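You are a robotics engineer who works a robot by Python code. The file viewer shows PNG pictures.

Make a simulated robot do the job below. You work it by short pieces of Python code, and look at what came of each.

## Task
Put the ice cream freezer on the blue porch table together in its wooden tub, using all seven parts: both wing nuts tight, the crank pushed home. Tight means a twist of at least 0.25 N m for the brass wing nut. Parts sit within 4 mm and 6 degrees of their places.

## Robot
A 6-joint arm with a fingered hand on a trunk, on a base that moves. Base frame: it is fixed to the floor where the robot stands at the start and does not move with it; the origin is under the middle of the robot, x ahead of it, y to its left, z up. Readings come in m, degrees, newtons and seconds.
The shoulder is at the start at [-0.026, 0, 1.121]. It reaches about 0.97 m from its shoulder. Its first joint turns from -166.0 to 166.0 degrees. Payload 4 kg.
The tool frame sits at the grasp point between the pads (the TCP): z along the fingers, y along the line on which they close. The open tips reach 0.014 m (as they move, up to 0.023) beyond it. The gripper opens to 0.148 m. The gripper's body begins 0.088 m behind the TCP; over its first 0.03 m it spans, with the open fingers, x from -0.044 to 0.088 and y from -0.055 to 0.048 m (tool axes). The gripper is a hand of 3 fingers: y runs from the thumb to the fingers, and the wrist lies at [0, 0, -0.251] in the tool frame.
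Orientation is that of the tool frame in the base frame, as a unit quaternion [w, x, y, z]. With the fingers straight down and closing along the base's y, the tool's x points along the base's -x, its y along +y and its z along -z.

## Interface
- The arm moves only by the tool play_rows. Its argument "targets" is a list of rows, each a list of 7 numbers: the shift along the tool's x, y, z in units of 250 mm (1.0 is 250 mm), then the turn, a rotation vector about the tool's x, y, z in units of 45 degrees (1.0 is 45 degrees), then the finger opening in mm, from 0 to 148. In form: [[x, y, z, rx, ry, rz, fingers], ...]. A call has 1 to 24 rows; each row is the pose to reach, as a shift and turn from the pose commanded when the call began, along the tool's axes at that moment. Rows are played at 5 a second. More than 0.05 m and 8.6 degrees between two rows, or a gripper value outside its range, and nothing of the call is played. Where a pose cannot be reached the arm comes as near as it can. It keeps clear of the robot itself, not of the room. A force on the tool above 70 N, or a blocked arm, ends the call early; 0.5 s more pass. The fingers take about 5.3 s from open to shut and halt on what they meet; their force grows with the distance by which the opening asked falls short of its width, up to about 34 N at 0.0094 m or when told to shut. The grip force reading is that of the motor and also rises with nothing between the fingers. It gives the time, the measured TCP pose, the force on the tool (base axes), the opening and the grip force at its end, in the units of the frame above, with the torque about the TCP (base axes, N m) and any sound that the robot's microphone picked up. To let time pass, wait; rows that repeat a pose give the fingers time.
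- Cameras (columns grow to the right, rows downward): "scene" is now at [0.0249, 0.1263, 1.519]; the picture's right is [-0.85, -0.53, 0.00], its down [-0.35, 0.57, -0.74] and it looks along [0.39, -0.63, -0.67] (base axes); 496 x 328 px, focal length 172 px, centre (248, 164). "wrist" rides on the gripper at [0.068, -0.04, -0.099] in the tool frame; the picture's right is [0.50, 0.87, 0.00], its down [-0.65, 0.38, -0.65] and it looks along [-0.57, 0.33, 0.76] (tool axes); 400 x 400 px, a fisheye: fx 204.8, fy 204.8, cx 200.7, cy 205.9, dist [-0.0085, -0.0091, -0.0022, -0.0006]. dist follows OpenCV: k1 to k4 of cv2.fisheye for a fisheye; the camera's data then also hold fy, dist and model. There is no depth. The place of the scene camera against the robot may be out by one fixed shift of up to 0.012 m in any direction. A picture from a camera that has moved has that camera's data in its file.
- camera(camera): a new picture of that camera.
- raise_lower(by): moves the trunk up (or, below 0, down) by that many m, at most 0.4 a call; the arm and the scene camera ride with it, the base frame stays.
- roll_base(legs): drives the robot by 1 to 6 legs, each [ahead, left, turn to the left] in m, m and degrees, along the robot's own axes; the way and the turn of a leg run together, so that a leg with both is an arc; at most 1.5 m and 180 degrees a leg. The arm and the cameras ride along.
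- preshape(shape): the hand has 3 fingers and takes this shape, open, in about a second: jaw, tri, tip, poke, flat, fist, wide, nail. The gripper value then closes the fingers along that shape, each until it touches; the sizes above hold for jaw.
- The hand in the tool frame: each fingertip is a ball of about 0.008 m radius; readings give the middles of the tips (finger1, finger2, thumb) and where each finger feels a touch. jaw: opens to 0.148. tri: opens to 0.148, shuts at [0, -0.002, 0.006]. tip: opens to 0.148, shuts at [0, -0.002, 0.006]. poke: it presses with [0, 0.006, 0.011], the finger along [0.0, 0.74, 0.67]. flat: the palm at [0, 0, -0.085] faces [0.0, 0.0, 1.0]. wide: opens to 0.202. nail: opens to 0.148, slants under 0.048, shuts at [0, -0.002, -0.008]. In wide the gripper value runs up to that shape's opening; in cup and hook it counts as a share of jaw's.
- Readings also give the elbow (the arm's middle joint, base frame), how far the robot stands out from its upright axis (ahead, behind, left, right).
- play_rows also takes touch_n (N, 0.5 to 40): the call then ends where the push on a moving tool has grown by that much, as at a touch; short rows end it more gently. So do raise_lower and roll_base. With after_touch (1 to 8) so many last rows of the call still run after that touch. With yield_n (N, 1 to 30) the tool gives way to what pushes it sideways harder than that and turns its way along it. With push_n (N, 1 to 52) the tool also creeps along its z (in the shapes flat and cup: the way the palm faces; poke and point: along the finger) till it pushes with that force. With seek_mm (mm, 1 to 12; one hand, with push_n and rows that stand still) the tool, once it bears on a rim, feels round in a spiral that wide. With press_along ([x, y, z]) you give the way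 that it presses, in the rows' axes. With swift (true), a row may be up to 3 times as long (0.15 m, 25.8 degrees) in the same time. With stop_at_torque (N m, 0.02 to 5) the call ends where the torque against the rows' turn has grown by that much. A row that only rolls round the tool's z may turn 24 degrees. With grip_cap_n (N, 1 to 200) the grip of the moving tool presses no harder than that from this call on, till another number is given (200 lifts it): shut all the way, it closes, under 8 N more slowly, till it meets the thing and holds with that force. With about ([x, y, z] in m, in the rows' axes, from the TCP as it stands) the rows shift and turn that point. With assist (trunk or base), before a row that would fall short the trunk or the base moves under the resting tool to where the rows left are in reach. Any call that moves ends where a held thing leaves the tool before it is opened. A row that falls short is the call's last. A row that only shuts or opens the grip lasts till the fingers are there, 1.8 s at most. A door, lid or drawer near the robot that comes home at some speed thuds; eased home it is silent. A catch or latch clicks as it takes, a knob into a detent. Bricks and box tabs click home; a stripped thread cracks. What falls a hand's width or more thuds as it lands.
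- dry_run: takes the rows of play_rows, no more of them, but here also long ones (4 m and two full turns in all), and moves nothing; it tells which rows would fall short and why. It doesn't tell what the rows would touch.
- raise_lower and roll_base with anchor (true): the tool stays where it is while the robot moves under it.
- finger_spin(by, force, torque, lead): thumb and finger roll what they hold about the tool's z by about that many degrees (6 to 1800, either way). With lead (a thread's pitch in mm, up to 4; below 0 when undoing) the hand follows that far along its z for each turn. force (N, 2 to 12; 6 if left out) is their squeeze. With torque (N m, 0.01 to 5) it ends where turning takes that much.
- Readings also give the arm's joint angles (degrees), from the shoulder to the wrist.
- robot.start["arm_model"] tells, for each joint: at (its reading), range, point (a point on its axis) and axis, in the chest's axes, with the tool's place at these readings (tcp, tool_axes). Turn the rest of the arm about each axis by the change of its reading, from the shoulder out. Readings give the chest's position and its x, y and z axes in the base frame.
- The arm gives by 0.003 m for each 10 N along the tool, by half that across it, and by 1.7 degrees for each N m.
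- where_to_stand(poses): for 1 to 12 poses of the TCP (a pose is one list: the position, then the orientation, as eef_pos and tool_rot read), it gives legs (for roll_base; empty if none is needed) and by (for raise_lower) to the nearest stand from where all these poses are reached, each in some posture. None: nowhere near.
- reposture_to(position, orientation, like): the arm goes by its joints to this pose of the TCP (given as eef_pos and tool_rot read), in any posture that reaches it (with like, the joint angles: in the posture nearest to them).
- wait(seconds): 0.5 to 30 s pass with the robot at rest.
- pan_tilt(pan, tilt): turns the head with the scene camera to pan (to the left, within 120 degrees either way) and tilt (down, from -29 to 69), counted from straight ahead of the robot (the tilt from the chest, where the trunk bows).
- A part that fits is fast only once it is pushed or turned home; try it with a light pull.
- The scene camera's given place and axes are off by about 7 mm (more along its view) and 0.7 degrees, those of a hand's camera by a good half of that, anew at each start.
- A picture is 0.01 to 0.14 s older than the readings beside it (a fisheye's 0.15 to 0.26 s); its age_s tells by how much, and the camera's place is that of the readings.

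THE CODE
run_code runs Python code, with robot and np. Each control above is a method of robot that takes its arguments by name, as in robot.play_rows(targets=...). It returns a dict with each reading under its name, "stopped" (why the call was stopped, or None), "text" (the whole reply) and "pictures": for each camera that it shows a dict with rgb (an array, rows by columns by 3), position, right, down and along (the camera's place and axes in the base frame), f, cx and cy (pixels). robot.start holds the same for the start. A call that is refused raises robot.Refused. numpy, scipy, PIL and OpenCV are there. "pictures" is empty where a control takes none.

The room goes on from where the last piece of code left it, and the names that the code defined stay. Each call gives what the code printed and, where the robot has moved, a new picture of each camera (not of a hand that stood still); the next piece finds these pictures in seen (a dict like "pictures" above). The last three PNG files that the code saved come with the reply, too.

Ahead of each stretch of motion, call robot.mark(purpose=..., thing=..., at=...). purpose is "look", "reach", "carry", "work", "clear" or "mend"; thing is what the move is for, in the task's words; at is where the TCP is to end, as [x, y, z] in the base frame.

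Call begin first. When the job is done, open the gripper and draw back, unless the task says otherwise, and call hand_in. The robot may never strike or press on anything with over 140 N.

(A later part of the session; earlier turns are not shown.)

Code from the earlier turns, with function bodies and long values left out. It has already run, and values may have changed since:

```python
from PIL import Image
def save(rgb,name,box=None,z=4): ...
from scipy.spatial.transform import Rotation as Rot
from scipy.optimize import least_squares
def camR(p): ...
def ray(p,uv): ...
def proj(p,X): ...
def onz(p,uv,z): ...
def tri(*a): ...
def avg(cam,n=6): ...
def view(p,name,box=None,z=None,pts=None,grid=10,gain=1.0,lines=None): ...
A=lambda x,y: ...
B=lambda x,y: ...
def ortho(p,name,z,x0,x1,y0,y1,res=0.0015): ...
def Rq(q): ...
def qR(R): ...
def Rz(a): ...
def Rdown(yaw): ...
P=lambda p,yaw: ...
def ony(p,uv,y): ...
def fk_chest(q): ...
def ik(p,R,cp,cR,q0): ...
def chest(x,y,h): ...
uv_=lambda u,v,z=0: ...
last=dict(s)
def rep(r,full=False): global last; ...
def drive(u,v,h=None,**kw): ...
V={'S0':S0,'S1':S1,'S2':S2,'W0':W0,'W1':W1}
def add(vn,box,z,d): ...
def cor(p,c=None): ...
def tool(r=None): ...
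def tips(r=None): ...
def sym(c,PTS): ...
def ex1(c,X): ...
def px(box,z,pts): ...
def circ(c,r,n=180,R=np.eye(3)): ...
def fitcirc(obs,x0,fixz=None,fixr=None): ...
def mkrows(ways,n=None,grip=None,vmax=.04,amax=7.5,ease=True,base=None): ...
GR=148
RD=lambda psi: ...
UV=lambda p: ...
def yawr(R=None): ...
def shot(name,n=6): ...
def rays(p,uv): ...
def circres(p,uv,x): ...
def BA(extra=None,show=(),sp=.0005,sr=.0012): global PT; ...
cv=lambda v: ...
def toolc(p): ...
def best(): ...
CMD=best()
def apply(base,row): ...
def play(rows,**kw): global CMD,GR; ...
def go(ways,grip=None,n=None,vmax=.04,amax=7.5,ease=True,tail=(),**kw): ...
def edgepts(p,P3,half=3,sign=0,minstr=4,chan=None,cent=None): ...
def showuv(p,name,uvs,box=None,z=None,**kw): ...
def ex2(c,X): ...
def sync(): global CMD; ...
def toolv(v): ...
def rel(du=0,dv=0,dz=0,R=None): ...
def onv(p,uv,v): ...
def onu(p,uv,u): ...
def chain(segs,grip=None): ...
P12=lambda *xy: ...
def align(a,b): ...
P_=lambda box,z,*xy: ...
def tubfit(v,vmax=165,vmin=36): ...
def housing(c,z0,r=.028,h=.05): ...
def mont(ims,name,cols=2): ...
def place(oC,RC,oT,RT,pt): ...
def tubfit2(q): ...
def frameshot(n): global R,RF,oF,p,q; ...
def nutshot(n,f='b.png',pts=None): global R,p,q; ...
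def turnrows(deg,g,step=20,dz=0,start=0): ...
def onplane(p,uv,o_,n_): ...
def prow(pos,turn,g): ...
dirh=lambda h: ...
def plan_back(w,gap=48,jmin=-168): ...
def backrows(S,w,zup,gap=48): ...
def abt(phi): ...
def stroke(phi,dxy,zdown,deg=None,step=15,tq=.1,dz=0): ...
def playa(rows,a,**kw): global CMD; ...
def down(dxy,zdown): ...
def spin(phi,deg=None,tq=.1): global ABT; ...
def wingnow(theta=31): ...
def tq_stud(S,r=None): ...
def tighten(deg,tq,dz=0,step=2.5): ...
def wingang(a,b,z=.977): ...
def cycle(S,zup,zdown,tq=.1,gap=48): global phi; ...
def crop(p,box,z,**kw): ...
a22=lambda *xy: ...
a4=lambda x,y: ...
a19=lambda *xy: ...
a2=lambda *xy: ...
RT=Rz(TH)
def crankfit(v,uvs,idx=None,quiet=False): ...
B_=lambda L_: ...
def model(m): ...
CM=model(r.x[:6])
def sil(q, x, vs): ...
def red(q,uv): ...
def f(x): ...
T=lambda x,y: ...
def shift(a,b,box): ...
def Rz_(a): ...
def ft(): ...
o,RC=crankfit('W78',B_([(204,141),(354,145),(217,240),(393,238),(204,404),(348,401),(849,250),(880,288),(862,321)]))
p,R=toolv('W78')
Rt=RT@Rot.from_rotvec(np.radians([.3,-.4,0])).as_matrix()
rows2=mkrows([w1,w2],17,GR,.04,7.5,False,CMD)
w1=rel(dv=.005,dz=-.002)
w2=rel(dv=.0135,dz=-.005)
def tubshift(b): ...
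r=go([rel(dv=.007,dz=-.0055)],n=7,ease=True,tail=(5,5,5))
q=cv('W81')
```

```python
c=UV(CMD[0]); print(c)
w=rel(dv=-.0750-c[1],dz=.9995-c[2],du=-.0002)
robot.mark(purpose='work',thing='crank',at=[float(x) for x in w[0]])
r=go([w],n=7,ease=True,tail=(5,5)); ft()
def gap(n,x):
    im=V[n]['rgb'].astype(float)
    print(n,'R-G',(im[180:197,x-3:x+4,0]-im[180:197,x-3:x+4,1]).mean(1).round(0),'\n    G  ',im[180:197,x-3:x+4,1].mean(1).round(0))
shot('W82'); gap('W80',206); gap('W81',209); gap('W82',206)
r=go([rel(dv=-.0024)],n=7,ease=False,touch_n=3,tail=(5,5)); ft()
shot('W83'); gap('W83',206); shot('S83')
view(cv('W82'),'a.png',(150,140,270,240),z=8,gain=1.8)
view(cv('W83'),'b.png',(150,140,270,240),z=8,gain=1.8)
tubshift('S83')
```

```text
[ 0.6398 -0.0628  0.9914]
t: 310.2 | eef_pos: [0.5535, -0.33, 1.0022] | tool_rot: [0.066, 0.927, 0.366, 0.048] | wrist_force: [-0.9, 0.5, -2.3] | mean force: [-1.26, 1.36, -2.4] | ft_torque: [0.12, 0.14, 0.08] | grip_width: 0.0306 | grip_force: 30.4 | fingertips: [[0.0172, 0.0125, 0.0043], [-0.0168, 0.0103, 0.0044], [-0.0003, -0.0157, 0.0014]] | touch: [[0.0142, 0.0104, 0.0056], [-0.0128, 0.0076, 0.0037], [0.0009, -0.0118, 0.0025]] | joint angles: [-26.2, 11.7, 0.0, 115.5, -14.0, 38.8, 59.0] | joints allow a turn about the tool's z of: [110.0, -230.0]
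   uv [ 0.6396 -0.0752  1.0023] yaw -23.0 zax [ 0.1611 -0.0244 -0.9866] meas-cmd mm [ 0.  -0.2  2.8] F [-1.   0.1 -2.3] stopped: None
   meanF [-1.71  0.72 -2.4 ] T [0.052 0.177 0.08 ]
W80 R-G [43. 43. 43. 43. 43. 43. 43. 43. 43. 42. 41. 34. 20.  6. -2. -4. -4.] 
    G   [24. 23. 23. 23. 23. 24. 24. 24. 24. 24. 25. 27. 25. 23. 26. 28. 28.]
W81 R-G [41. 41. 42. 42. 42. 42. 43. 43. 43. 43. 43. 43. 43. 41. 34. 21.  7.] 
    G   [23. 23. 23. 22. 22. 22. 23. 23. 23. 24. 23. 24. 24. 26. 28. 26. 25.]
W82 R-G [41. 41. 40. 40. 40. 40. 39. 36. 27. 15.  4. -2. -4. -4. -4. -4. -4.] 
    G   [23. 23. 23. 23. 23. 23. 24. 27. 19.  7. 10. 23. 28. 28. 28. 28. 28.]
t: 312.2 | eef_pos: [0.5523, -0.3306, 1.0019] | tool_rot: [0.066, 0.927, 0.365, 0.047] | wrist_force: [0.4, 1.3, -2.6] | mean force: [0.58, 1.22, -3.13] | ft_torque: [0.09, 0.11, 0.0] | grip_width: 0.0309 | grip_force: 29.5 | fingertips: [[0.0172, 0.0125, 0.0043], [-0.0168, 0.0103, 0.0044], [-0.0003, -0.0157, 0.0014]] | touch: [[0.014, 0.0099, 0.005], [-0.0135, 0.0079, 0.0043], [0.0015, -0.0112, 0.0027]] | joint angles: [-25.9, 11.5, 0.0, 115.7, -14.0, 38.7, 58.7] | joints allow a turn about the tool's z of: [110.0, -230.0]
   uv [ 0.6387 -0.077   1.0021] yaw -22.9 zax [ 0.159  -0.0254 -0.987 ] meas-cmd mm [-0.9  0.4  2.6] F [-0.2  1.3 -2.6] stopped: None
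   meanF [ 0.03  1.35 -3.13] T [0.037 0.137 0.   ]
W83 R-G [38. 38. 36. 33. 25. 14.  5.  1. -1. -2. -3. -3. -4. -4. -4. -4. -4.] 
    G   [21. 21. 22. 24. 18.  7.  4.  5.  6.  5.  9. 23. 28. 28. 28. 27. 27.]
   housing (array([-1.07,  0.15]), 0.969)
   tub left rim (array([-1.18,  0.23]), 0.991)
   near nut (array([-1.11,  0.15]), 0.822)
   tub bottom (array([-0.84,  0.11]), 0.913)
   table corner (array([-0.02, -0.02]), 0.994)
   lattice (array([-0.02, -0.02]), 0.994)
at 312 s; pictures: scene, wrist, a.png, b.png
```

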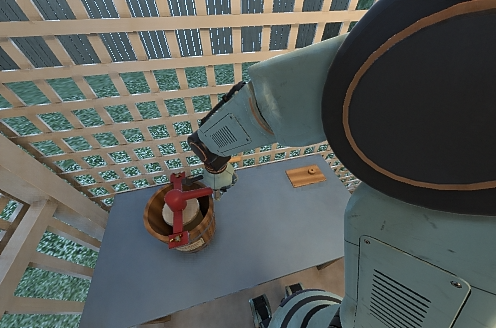

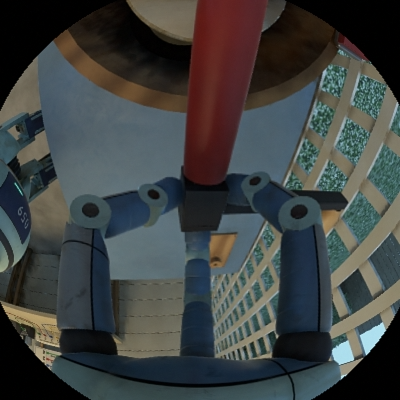

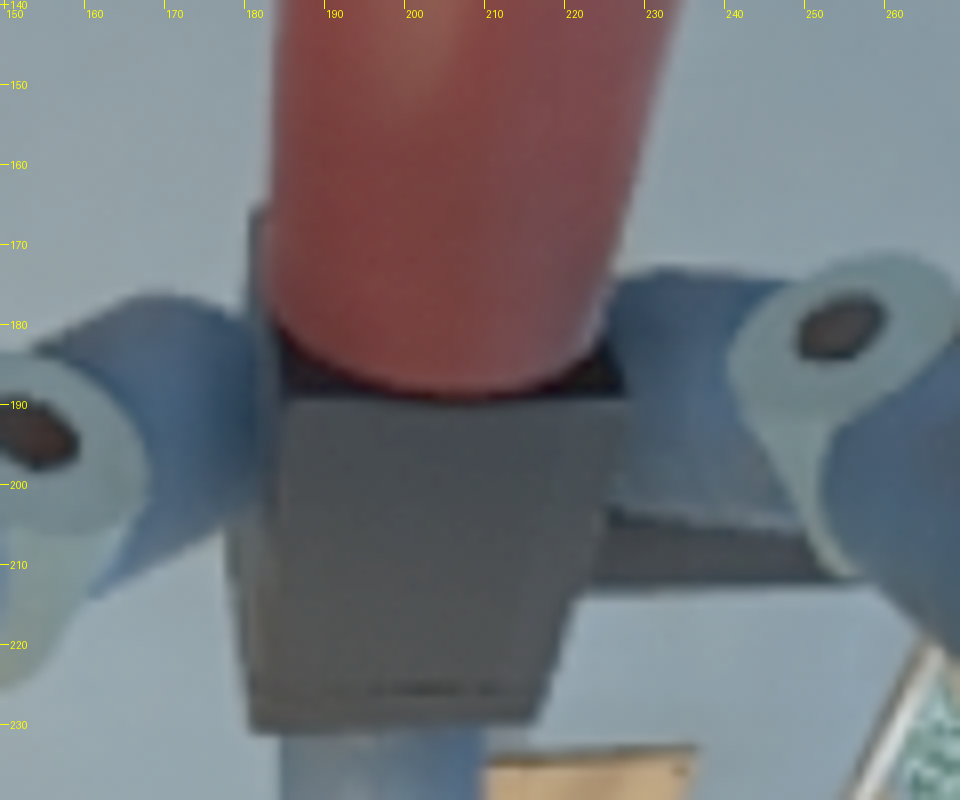

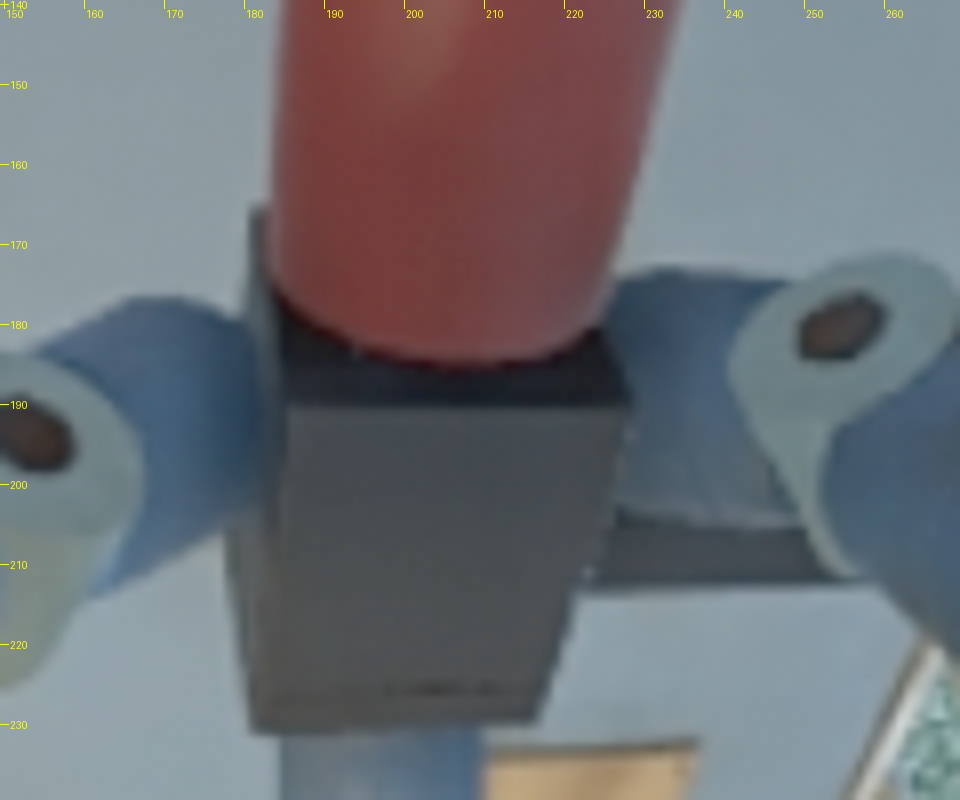

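```python
w=rel(dv=.0075,dz=-.0005)
robot.mark(purpose='work',thing='crank',at=[float(x) for x in uv_(.6393,-.0735,1.0015)])
r=go([w],n=5,ease=True,tail=(5,5)); ft()
shot('W84'); gap('W84',206)
robot.mark(purpose='clear',thing='crank',at=[float(x) for x in uv_(.6393,-.0745,1.0015)])
w=rel(dv=-.0035)
rows=mkrows([w],2,5,.04,7.5,False,CMD); rows[0][6]=30; rows[1][6]=44
r=play(rows); ft()
shot('W85'); gap('W85',206); shot('S85')
view(cv('W85'),'a.png',(150,140,270,240),z=8,gain=1.8)
view(cv('W85'),'b.png',(130,130,390,260),z=4,gain=1.8)
```

```text
t: 313.7 | eef_pos: [0.5536, -0.3279, 1.001] | tool_rot: [0.067, 0.927, 0.366, 0.045] | wrist_force: [-4.7, -5.6, -2.3] | mean force: [-4.6, -5.85, -2.29] | ft_torque: [0.05, 0.18, 0.04] | grip_width: 0.0309 | grip_force: 29.7 | fingertips: [[0.0172, 0.0125, 0.0043], [-0.0168, 0.0103, 0.0044], [-0.0003, -0.0157, 0.0014]] | touch: [[0.0137, 0.0115, 0.004], [-0.012, 0.0087, 0.0048], [0.002, -0.0117, 0.003]] | joint angles: [-26.6, 11.9, 0.0, 115.2, -14.3, 39.2, 59.6] | joints allow a turn about the tool's z of: [110.0, -230.0]
   uv [ 0.6393 -0.0736  1.0018] yaw -22.9 zax [ 0.1586 -0.029  -0.9869] meas-cmd mm [-0.3 -3.7  2.8] F [-2.  -7.  -2.3] stopped: None
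   meanF [-1.8  -7.22 -2.29] T [-0.028  0.185  0.04 ]
W84 R-G [40. 40. 40. 40. 40. 39. 39. 39. 39. 35. 25. 12.  1. -4. -4. -4. -4.] 
    G   [23. 22. 23. 23. 23. 24. 23. 24. 24. 25. 25. 23. 24. 26. 27. 27. 27.]
t: 314.6 | eef_pos: [0.5541, -0.3284, 1.0013] | tool_rot: [0.068, 0.927, 0.365, 0.048] | wrist_force: [0.2, -0.8, 1.3] | ft_torque: [-0.01, 0.01, -0.01] | grip_width: 0.0439 | grip_force: 0.1 | fingertips: [[0.0236, 0.016, 0.0054], [-0.0245, 0.014, 0.0058], [-0.0001, -0.0267, 0.0048]] | joint angles: [-26.4, 11.9, 0.0, 115.5, -14.5, 38.6, 59.6] | joints allow a turn about the tool's z of: [110.0, -230.0]
   uv [ 0.6405 -0.074   1.001 ] yaw -23.0 zax [ 0.1647 -0.0274 -0.986 ] meas-cmd mm [ 0.9 -0.6  2. ] F [ 0.5 -0.6  1.3] stopped: None
   meanF [ 0.51 -0.65  1.3 ] T [-0.013  0.005 -0.01 ]
W85 R-G [40. 39. 39. 39. 39. 38. 39. 39. 38. 37. 30. 17.  5. -2. -4. -3. -3.] 
    G   [23. 23. 23. 23. 24. 24. 23. 23. 24. 25. 28. 23. 22. 25. 26. 26. 26.]
at 315 s; pictures: scene, wrist, a.png, b.png
```

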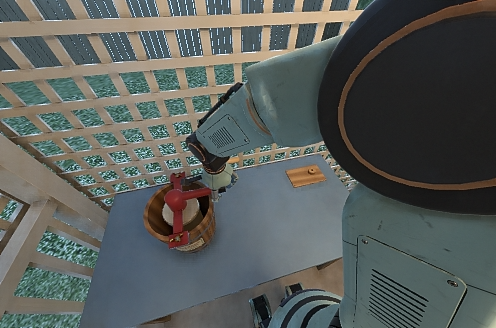

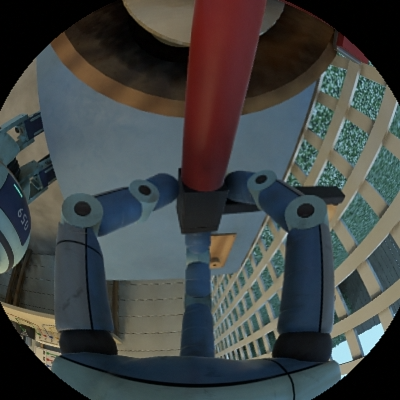

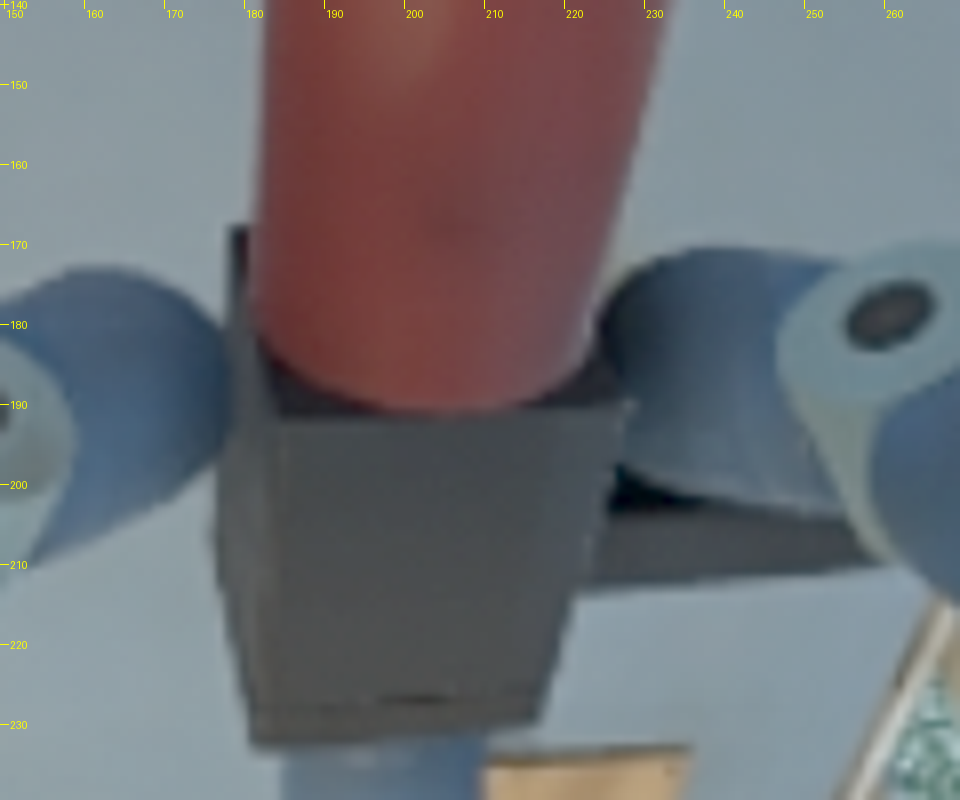

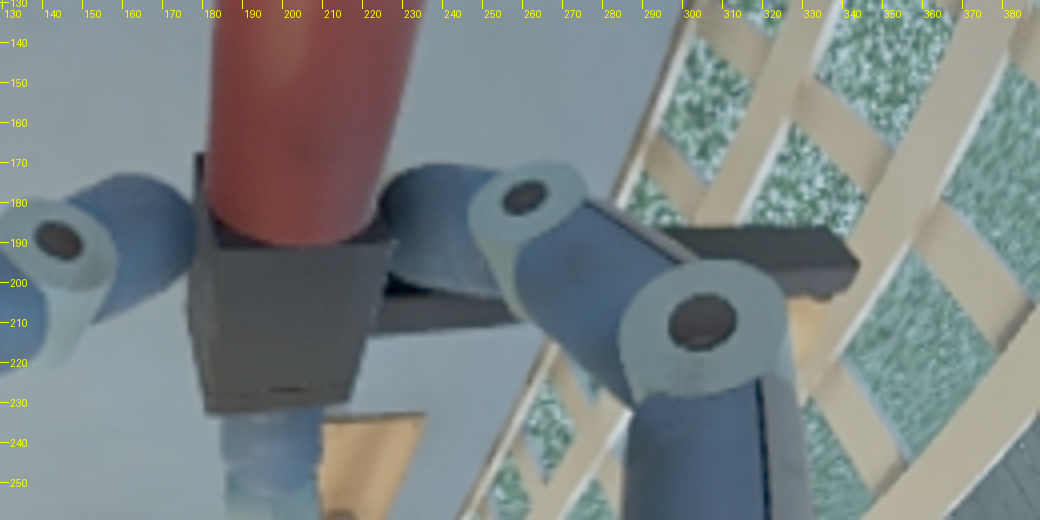

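```python
o,RC=crankfit('W85',B_([(194,153),(217,251),(394,241),(205,416),(348,402),(828,227),(860,264),(843,296)]),idx=[0,2,3,4,5,6,7,8])
print('total angle',np.degrees(Rot.from_matrix(RT.T@RC).magnitude()))
q=cv('W85')
view(q,'b.png',(130,130,390,260),z=4,gain=1.8,pts=o+CM@RC.T)
view(q,'a.png',(0,0,400,400),z=3,gain=1.6)
view(cv('S85'),'c.png',(130,140,270,265),z=8,gain=1.4)
o2,RC2=crankfit('W79',B_([(201,140),(214,234),(389,232),(204,404),(350,397),(857,233),(888,271),(870,305)]),idx=[0,2,3,4,5,6,7,8])
```

```text
W85 mouth [ 0.6421 -0.0571  0.9985] rel tcp [ 0.0011  0.0186 -0.0022] rot [-0.16  3.1   0.18] rms 0.37 sd [0.0001 0.0004 0.0004] [0.42 0.16 0.15]
total angle 3.104739768542436
W79 mouth [ 0.641  -0.0654  0.9989] rel tcp [ 0.0013  0.0197 -0.0034] rot [-0.55 -0.13  1.59] rms 0.41 sd [0.0001 0.0004 0.0004] [0.43 0.17 0.15]
at 315 s; pictures: b.png, a.png, c.png
```

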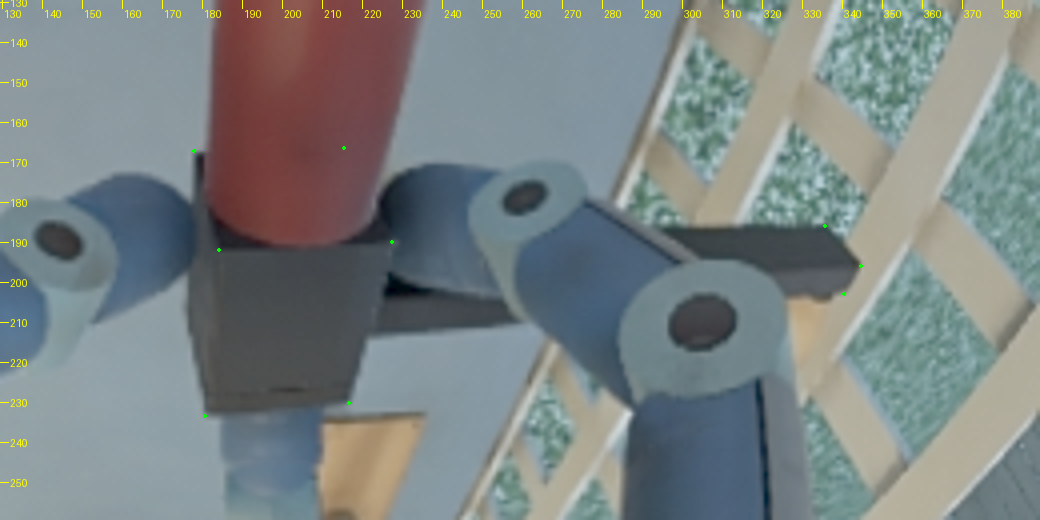

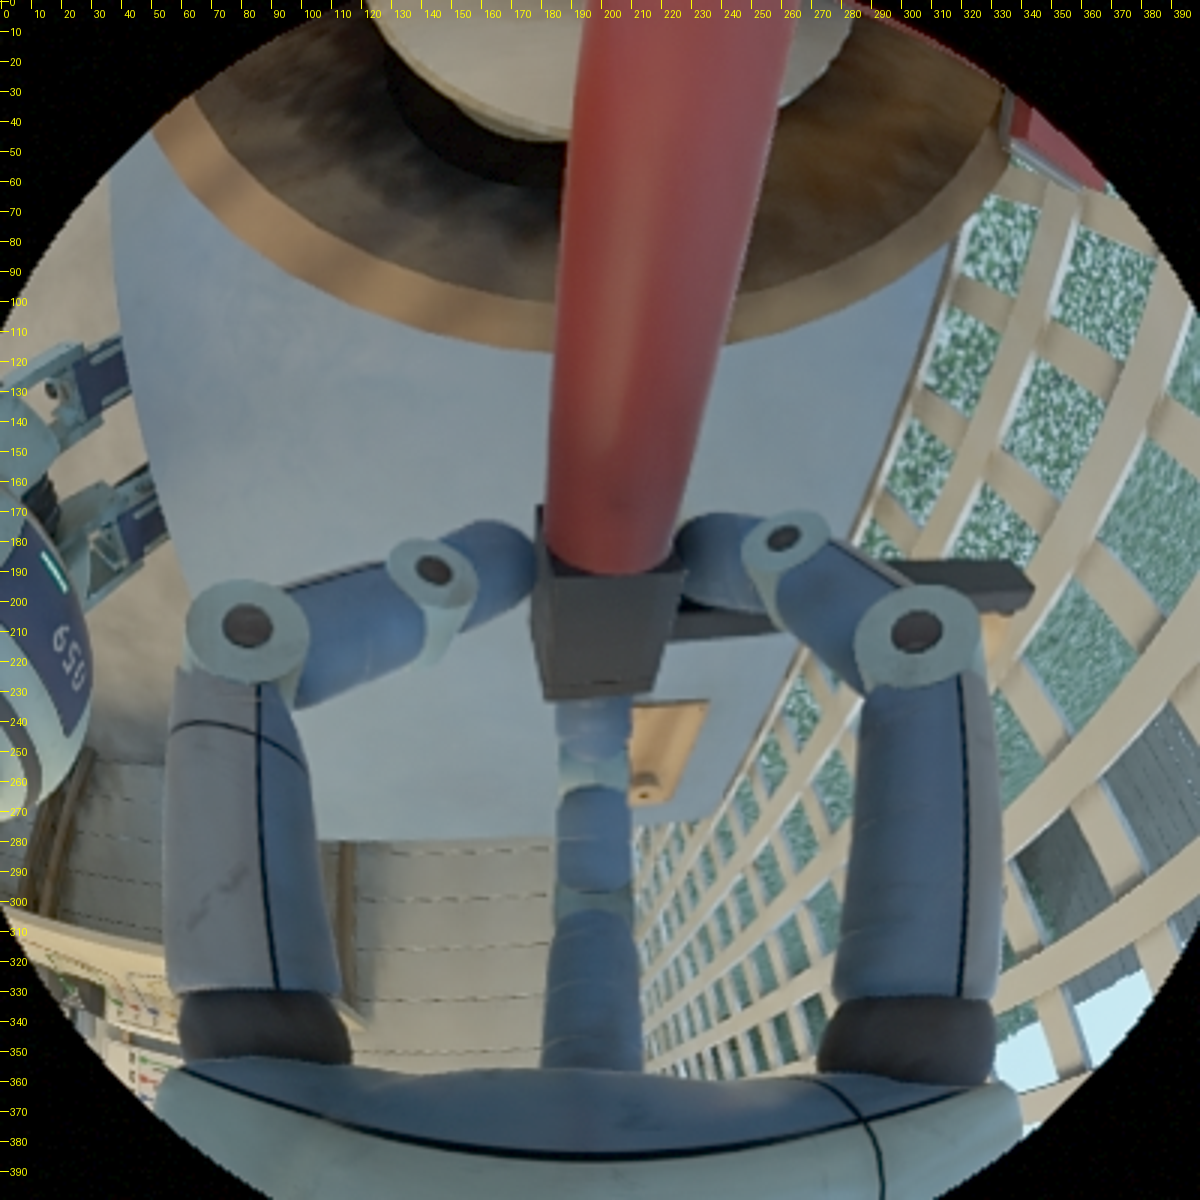

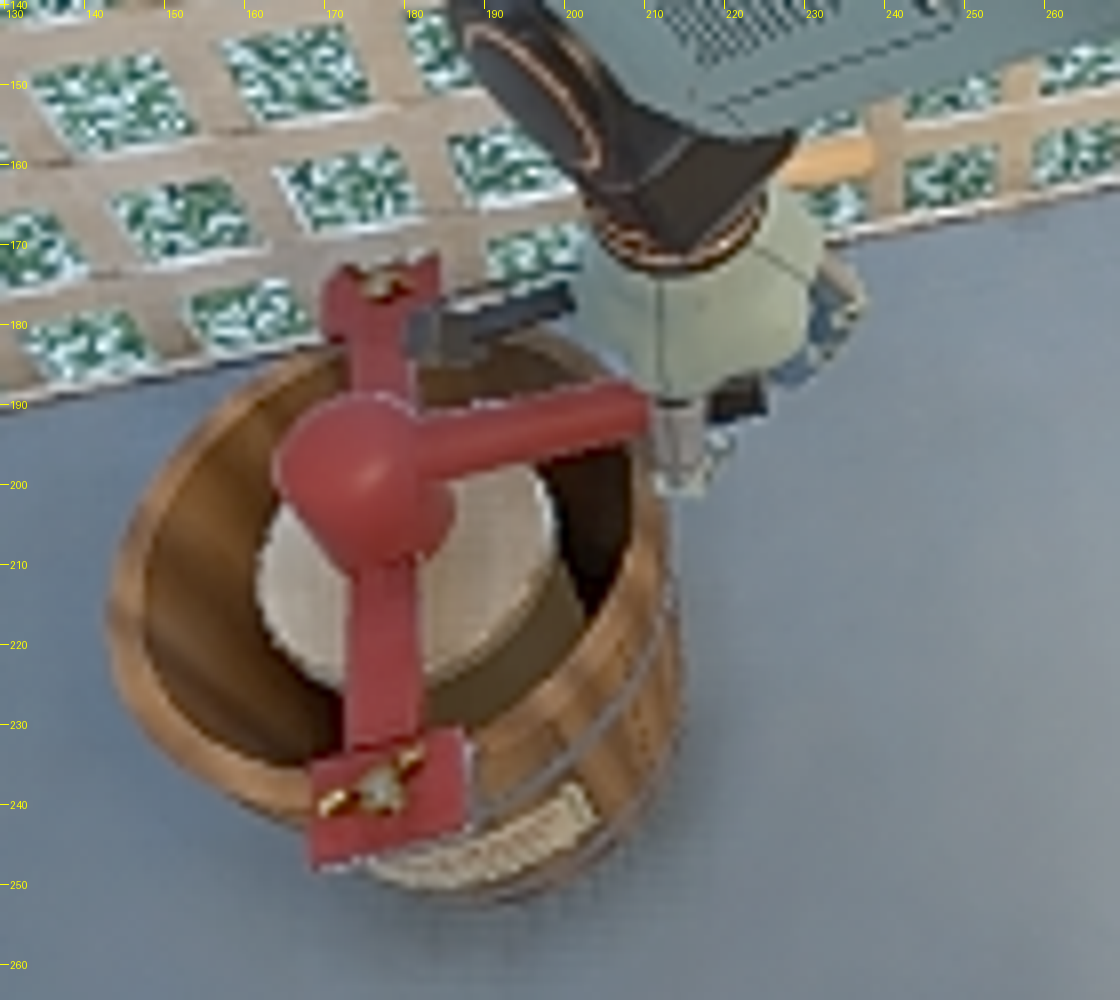

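```python
w1=rel(dz=.035); w2=rel(du=-.09,dv=.0,dz=.17)
robot.mark(purpose='clear',thing='crank',at=[float(x) for x in w2[0]])
rows=mkrows([w1,w2],11,64,.04,7.5,True,CMD)
print(np.round([list(UV(apply(CMD,r_)[0]))+[r_[6]] for r_ in rows],4))
print(robot.dry_run(targets=rows)['text'][:300])
r=play(rows); ft()
shot('W86'); shot('S86')
view(cv('W86'),'a.png',(0,0,400,400),z=3,gain=1.6,pts=o+CM@RC.T)
view(cv('S86'),'c.png',(130,140,270,265),z=8,gain=1.4)
```

```text
[[ 0.6396 -0.0734  1.0065 64.    ]
 [ 0.6396 -0.0734  1.0226 64.    ]
 [ 0.634  -0.0734  1.0423 64.    ]
 [ 0.6221 -0.0734  1.0602 64.    ]
 [ 0.6102 -0.0734  1.078  64.    ]
 [ 0.5983 -0.0734  1.0959 64.    ]
 [ 0.5864 -0.0734  1.1137 64.    ]
 [ 0.5745 -0.0734  1.1315 64.    ]
 [ 0.5626 -0.0734  1.1494 64.    ]
 [ 0.5537 -0.0734  1.1628 64.    ]
 [ 0.5496 -0.0734  1.169  64.    ]]
every row is in reach
fingertips at the last pose, as now bent (base frame): [[0.499, -0.287, 1.168], [0.463, -0.318, 1.166], [0.453, -0.272, 1.16]]
t: 317.2 | eef_pos: [0.4693, -0.2908, 1.1681] | tool_rot: [0.068, 0.927, 0.365, 0.049] | wrist_force: [0.1, -0.8, 0.1] | ft_torque: [0.03, 0.02, -0.02] | grip_width: 0.0644 | grip_force: 0.1 | fingertips: [[0.035, 0.0203, 0.0056], [-0.0341, 0.0202, 0.0059], [-0.0001, -0.0394, 0.0056]] | joint angles: [-35.6, -10.6, 0.0, 113.8, -12.6, 63.9, 62.9] | joints allow a turn about the tool's z of: [110.0, -230.0]
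   uv [ 0.5478 -0.0741  1.1685] yaw -23.0 zax [ 0.1654 -0.0255 -0.9859] meas-cmd mm [-1.7 -0.7 -0.5] F [ 0.4 -0.7  0.1] stopped: None
   meanF [ 0.42 -0.69  0.1 ] T [ 0.019  0.031 -0.02 ]
at 317 s; pictures: scene, wrist, a.png, c.png
```

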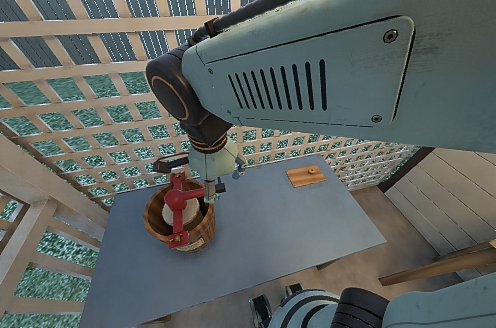

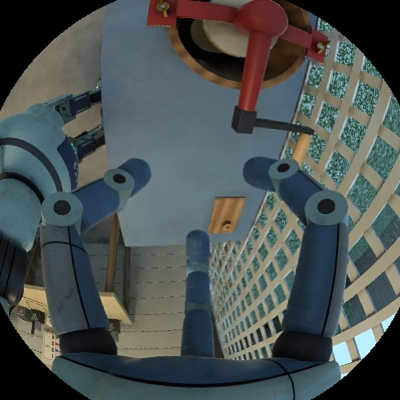

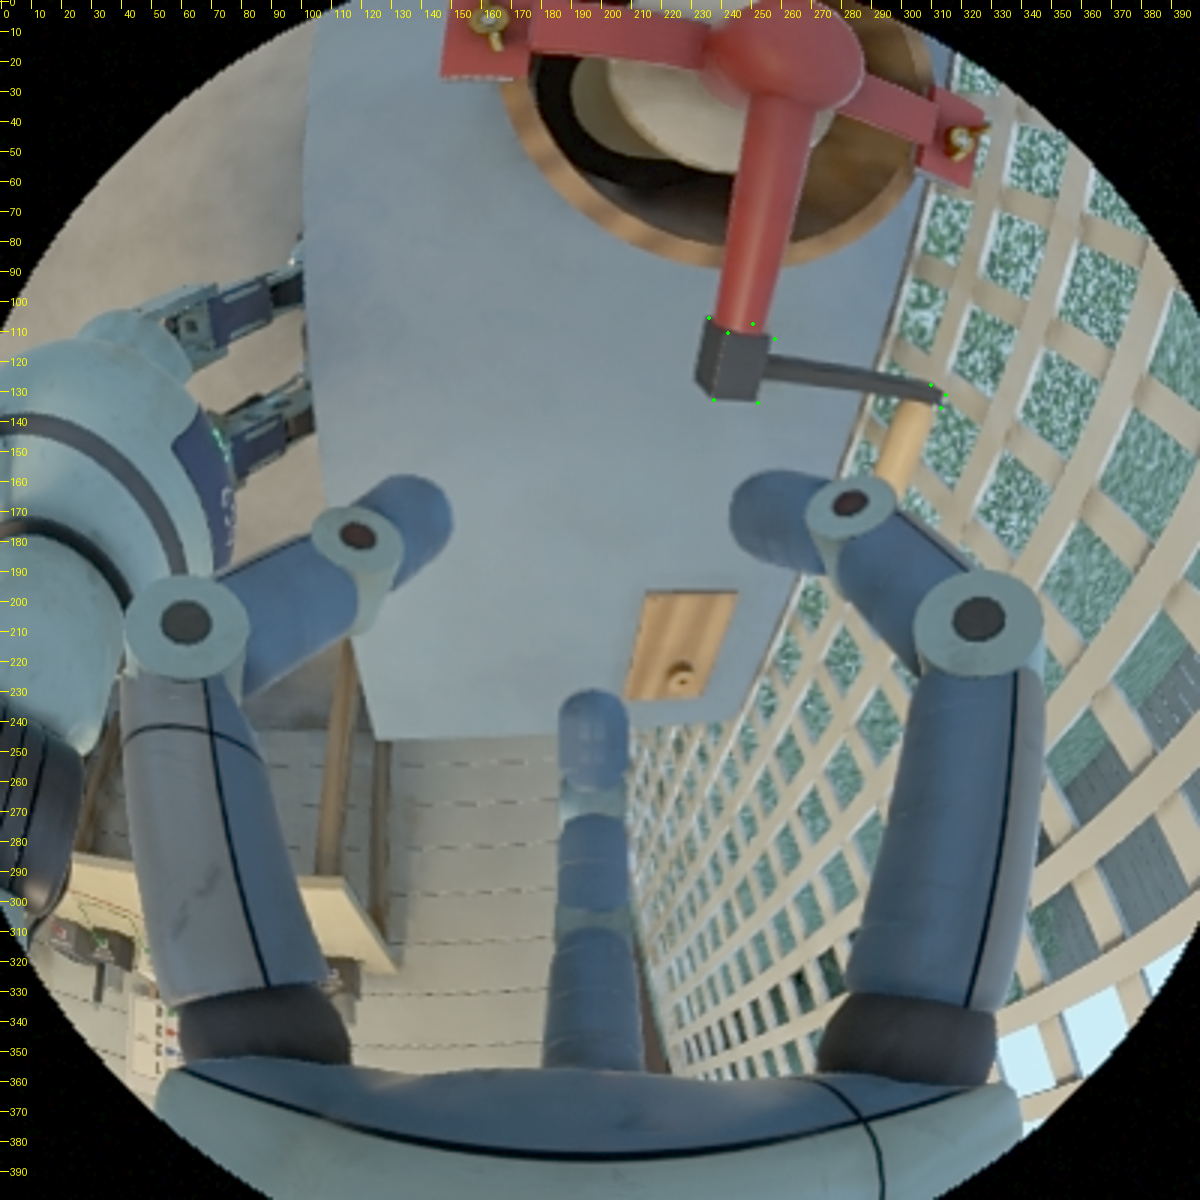

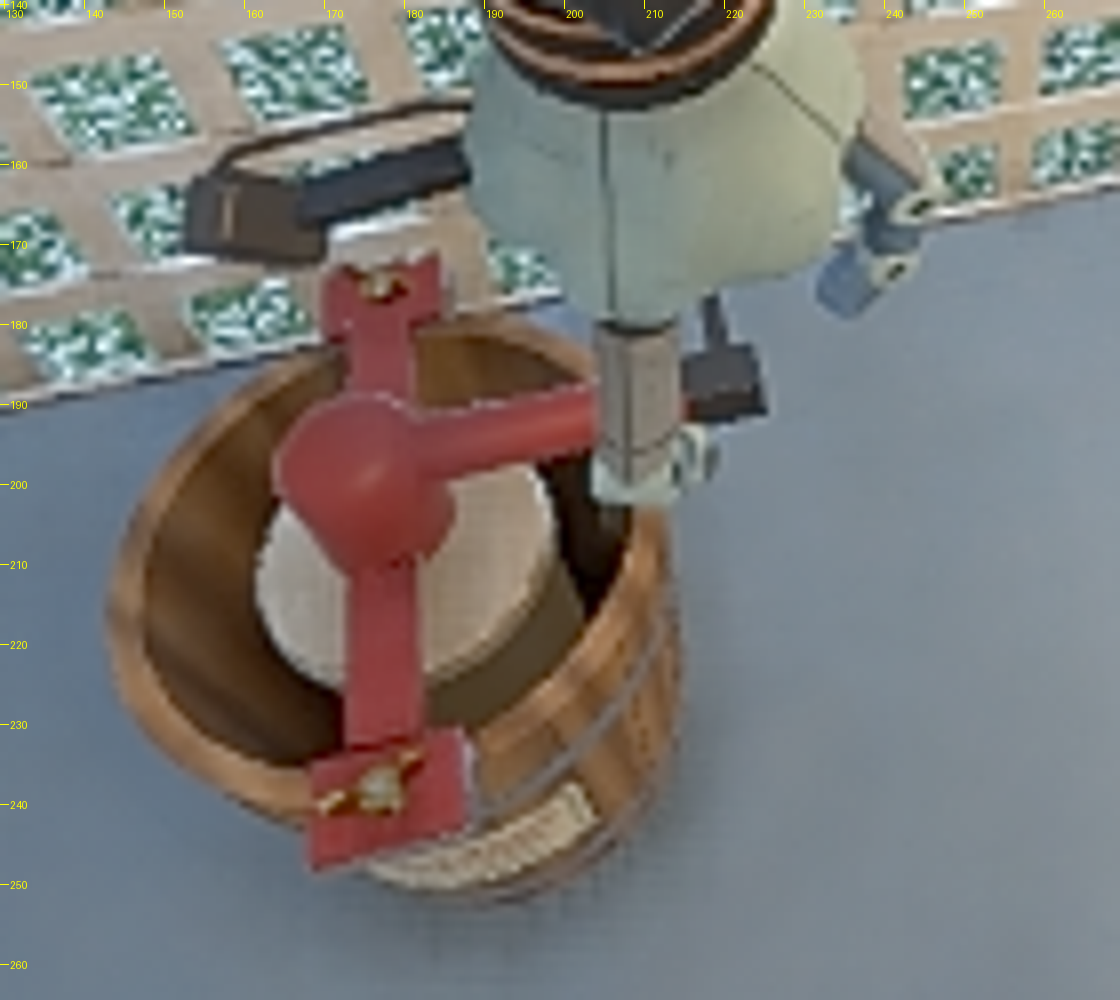

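```python
view(cv('W86'),'a.png',(220,90,330,160),z=10,gain=1.8)
view(cv('W86'),'b.png',(140,0,340,100),z=6,gain=1.8)
print([k for k in V if k[0]=='S'][:6])
A=Image.fromarray(robot.start['pictures']['scene']['rgb']).resize((992,656)); A.save('c.png')
```

```text
['S0', 'S1', 'S2', 'S3', 'S70', 'S73']
at 317 s; pictures: a.png, b.png, c.png
```

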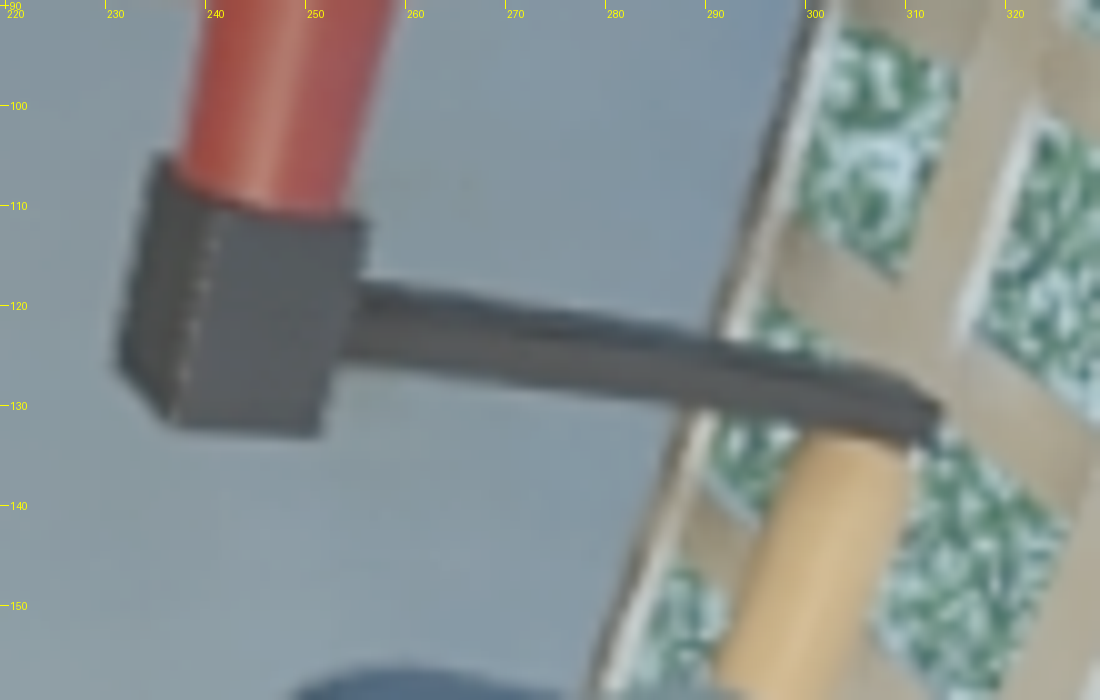

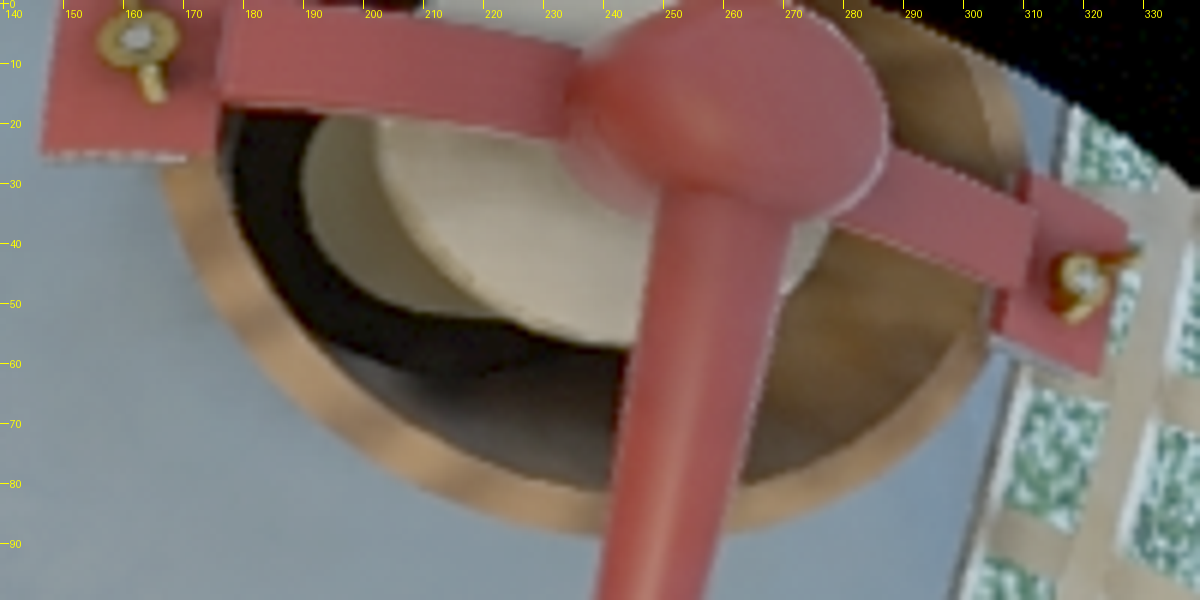

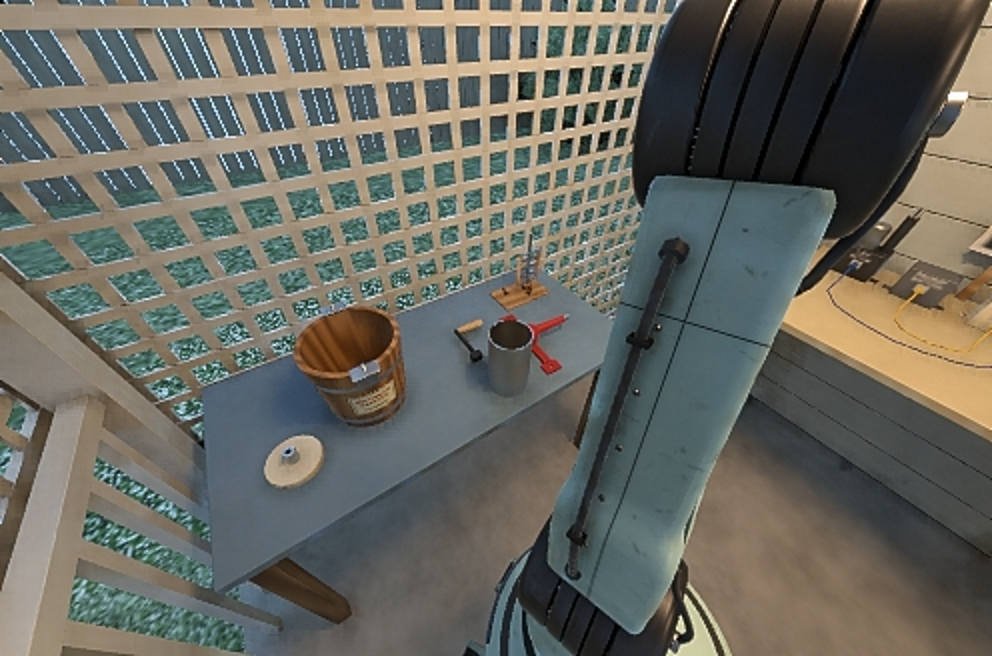

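```python
T6=lambda x,y:(x/10+220-.5,y/10+90-.5)
p86=[T6(*a) for a in [(154,151),(220,203),(369,216),(170,430),(323,438),(897,377),(945,407),(928,447)]]
p85=B_([(194,153),(217,251),(394,241),(205,416),(348,402),(828,227),(860,264),(843,296)])
X=np.array([UV(tri((cv('W85'),a),(cv('W86'),b))[0]) for a,b in zip(p85,p86)]); print(X)
M=CM[[0,2,3,4,5,6,7,8]]
Rr,_=Rot.align_vectors(X-X.mean(0),M-M.mean(0)); print('crank rot deg',np.degrees(Rr.as_rotvec()).round(2))
T7=lambda x,y:(x/6+140-.5,y/6-.5)
q=cv('W86')
def circ(P):
    P=np.array(P)[:,:2]; r=least_squares(lambda x:np.hypot(*(P-x[:2]).T)-x[2],[.64,.078,.1]); return r.x.round(4),np.abs(r.fun).max().round(4)
rim=[UV(onz(q,T7(*a),.946)) for a in [(160,180),(193,290),(280,400),(400,475),(560,530),(760,533),(900,470),(985,365),(1025,140),(1000,60)]]
print('rim',circ(rim))
for z in (.925,.935,.94):
    lid=[UV(onz(q,T7(*a),z)) for a in [(377,140),(395,215),(450,285),(530,328),(620,346),(790,290),(826,240)]]
    print('lid',z,circ(lid))
```

```text
[[ 0.6291 -0.0567  0.9872]
 [ 0.6304 -0.0567  1.0106]
 [ 0.6529 -0.0555  1.0102]
 [ 0.6308 -0.0905  1.0099]
 [ 0.6538 -0.0892  1.0097]
 [ 0.7722 -0.0696  0.9863]
 [ 0.7727 -0.0693  0.9994]
 [ 0.7697 -0.0764  1.002 ]]
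crank rot deg [-0.04  2.18  0.86]
rim (array([0.6384, 0.0785, 0.1184]), np.float64(0.0019))
lid 0.925 (array([0.6394, 0.0788, 0.0649]), np.float64(0.0014))
lid 0.935 (array([0.636 , 0.0767, 0.063 ]), np.float64(0.0013))
lid 0.94 (array([0.6343, 0.0756, 0.062 ]), np.float64(0.0013))
at 317 s; pictures: none, as the robot has not moved
```

Request:
hand_in()

```text
Handed in.
```

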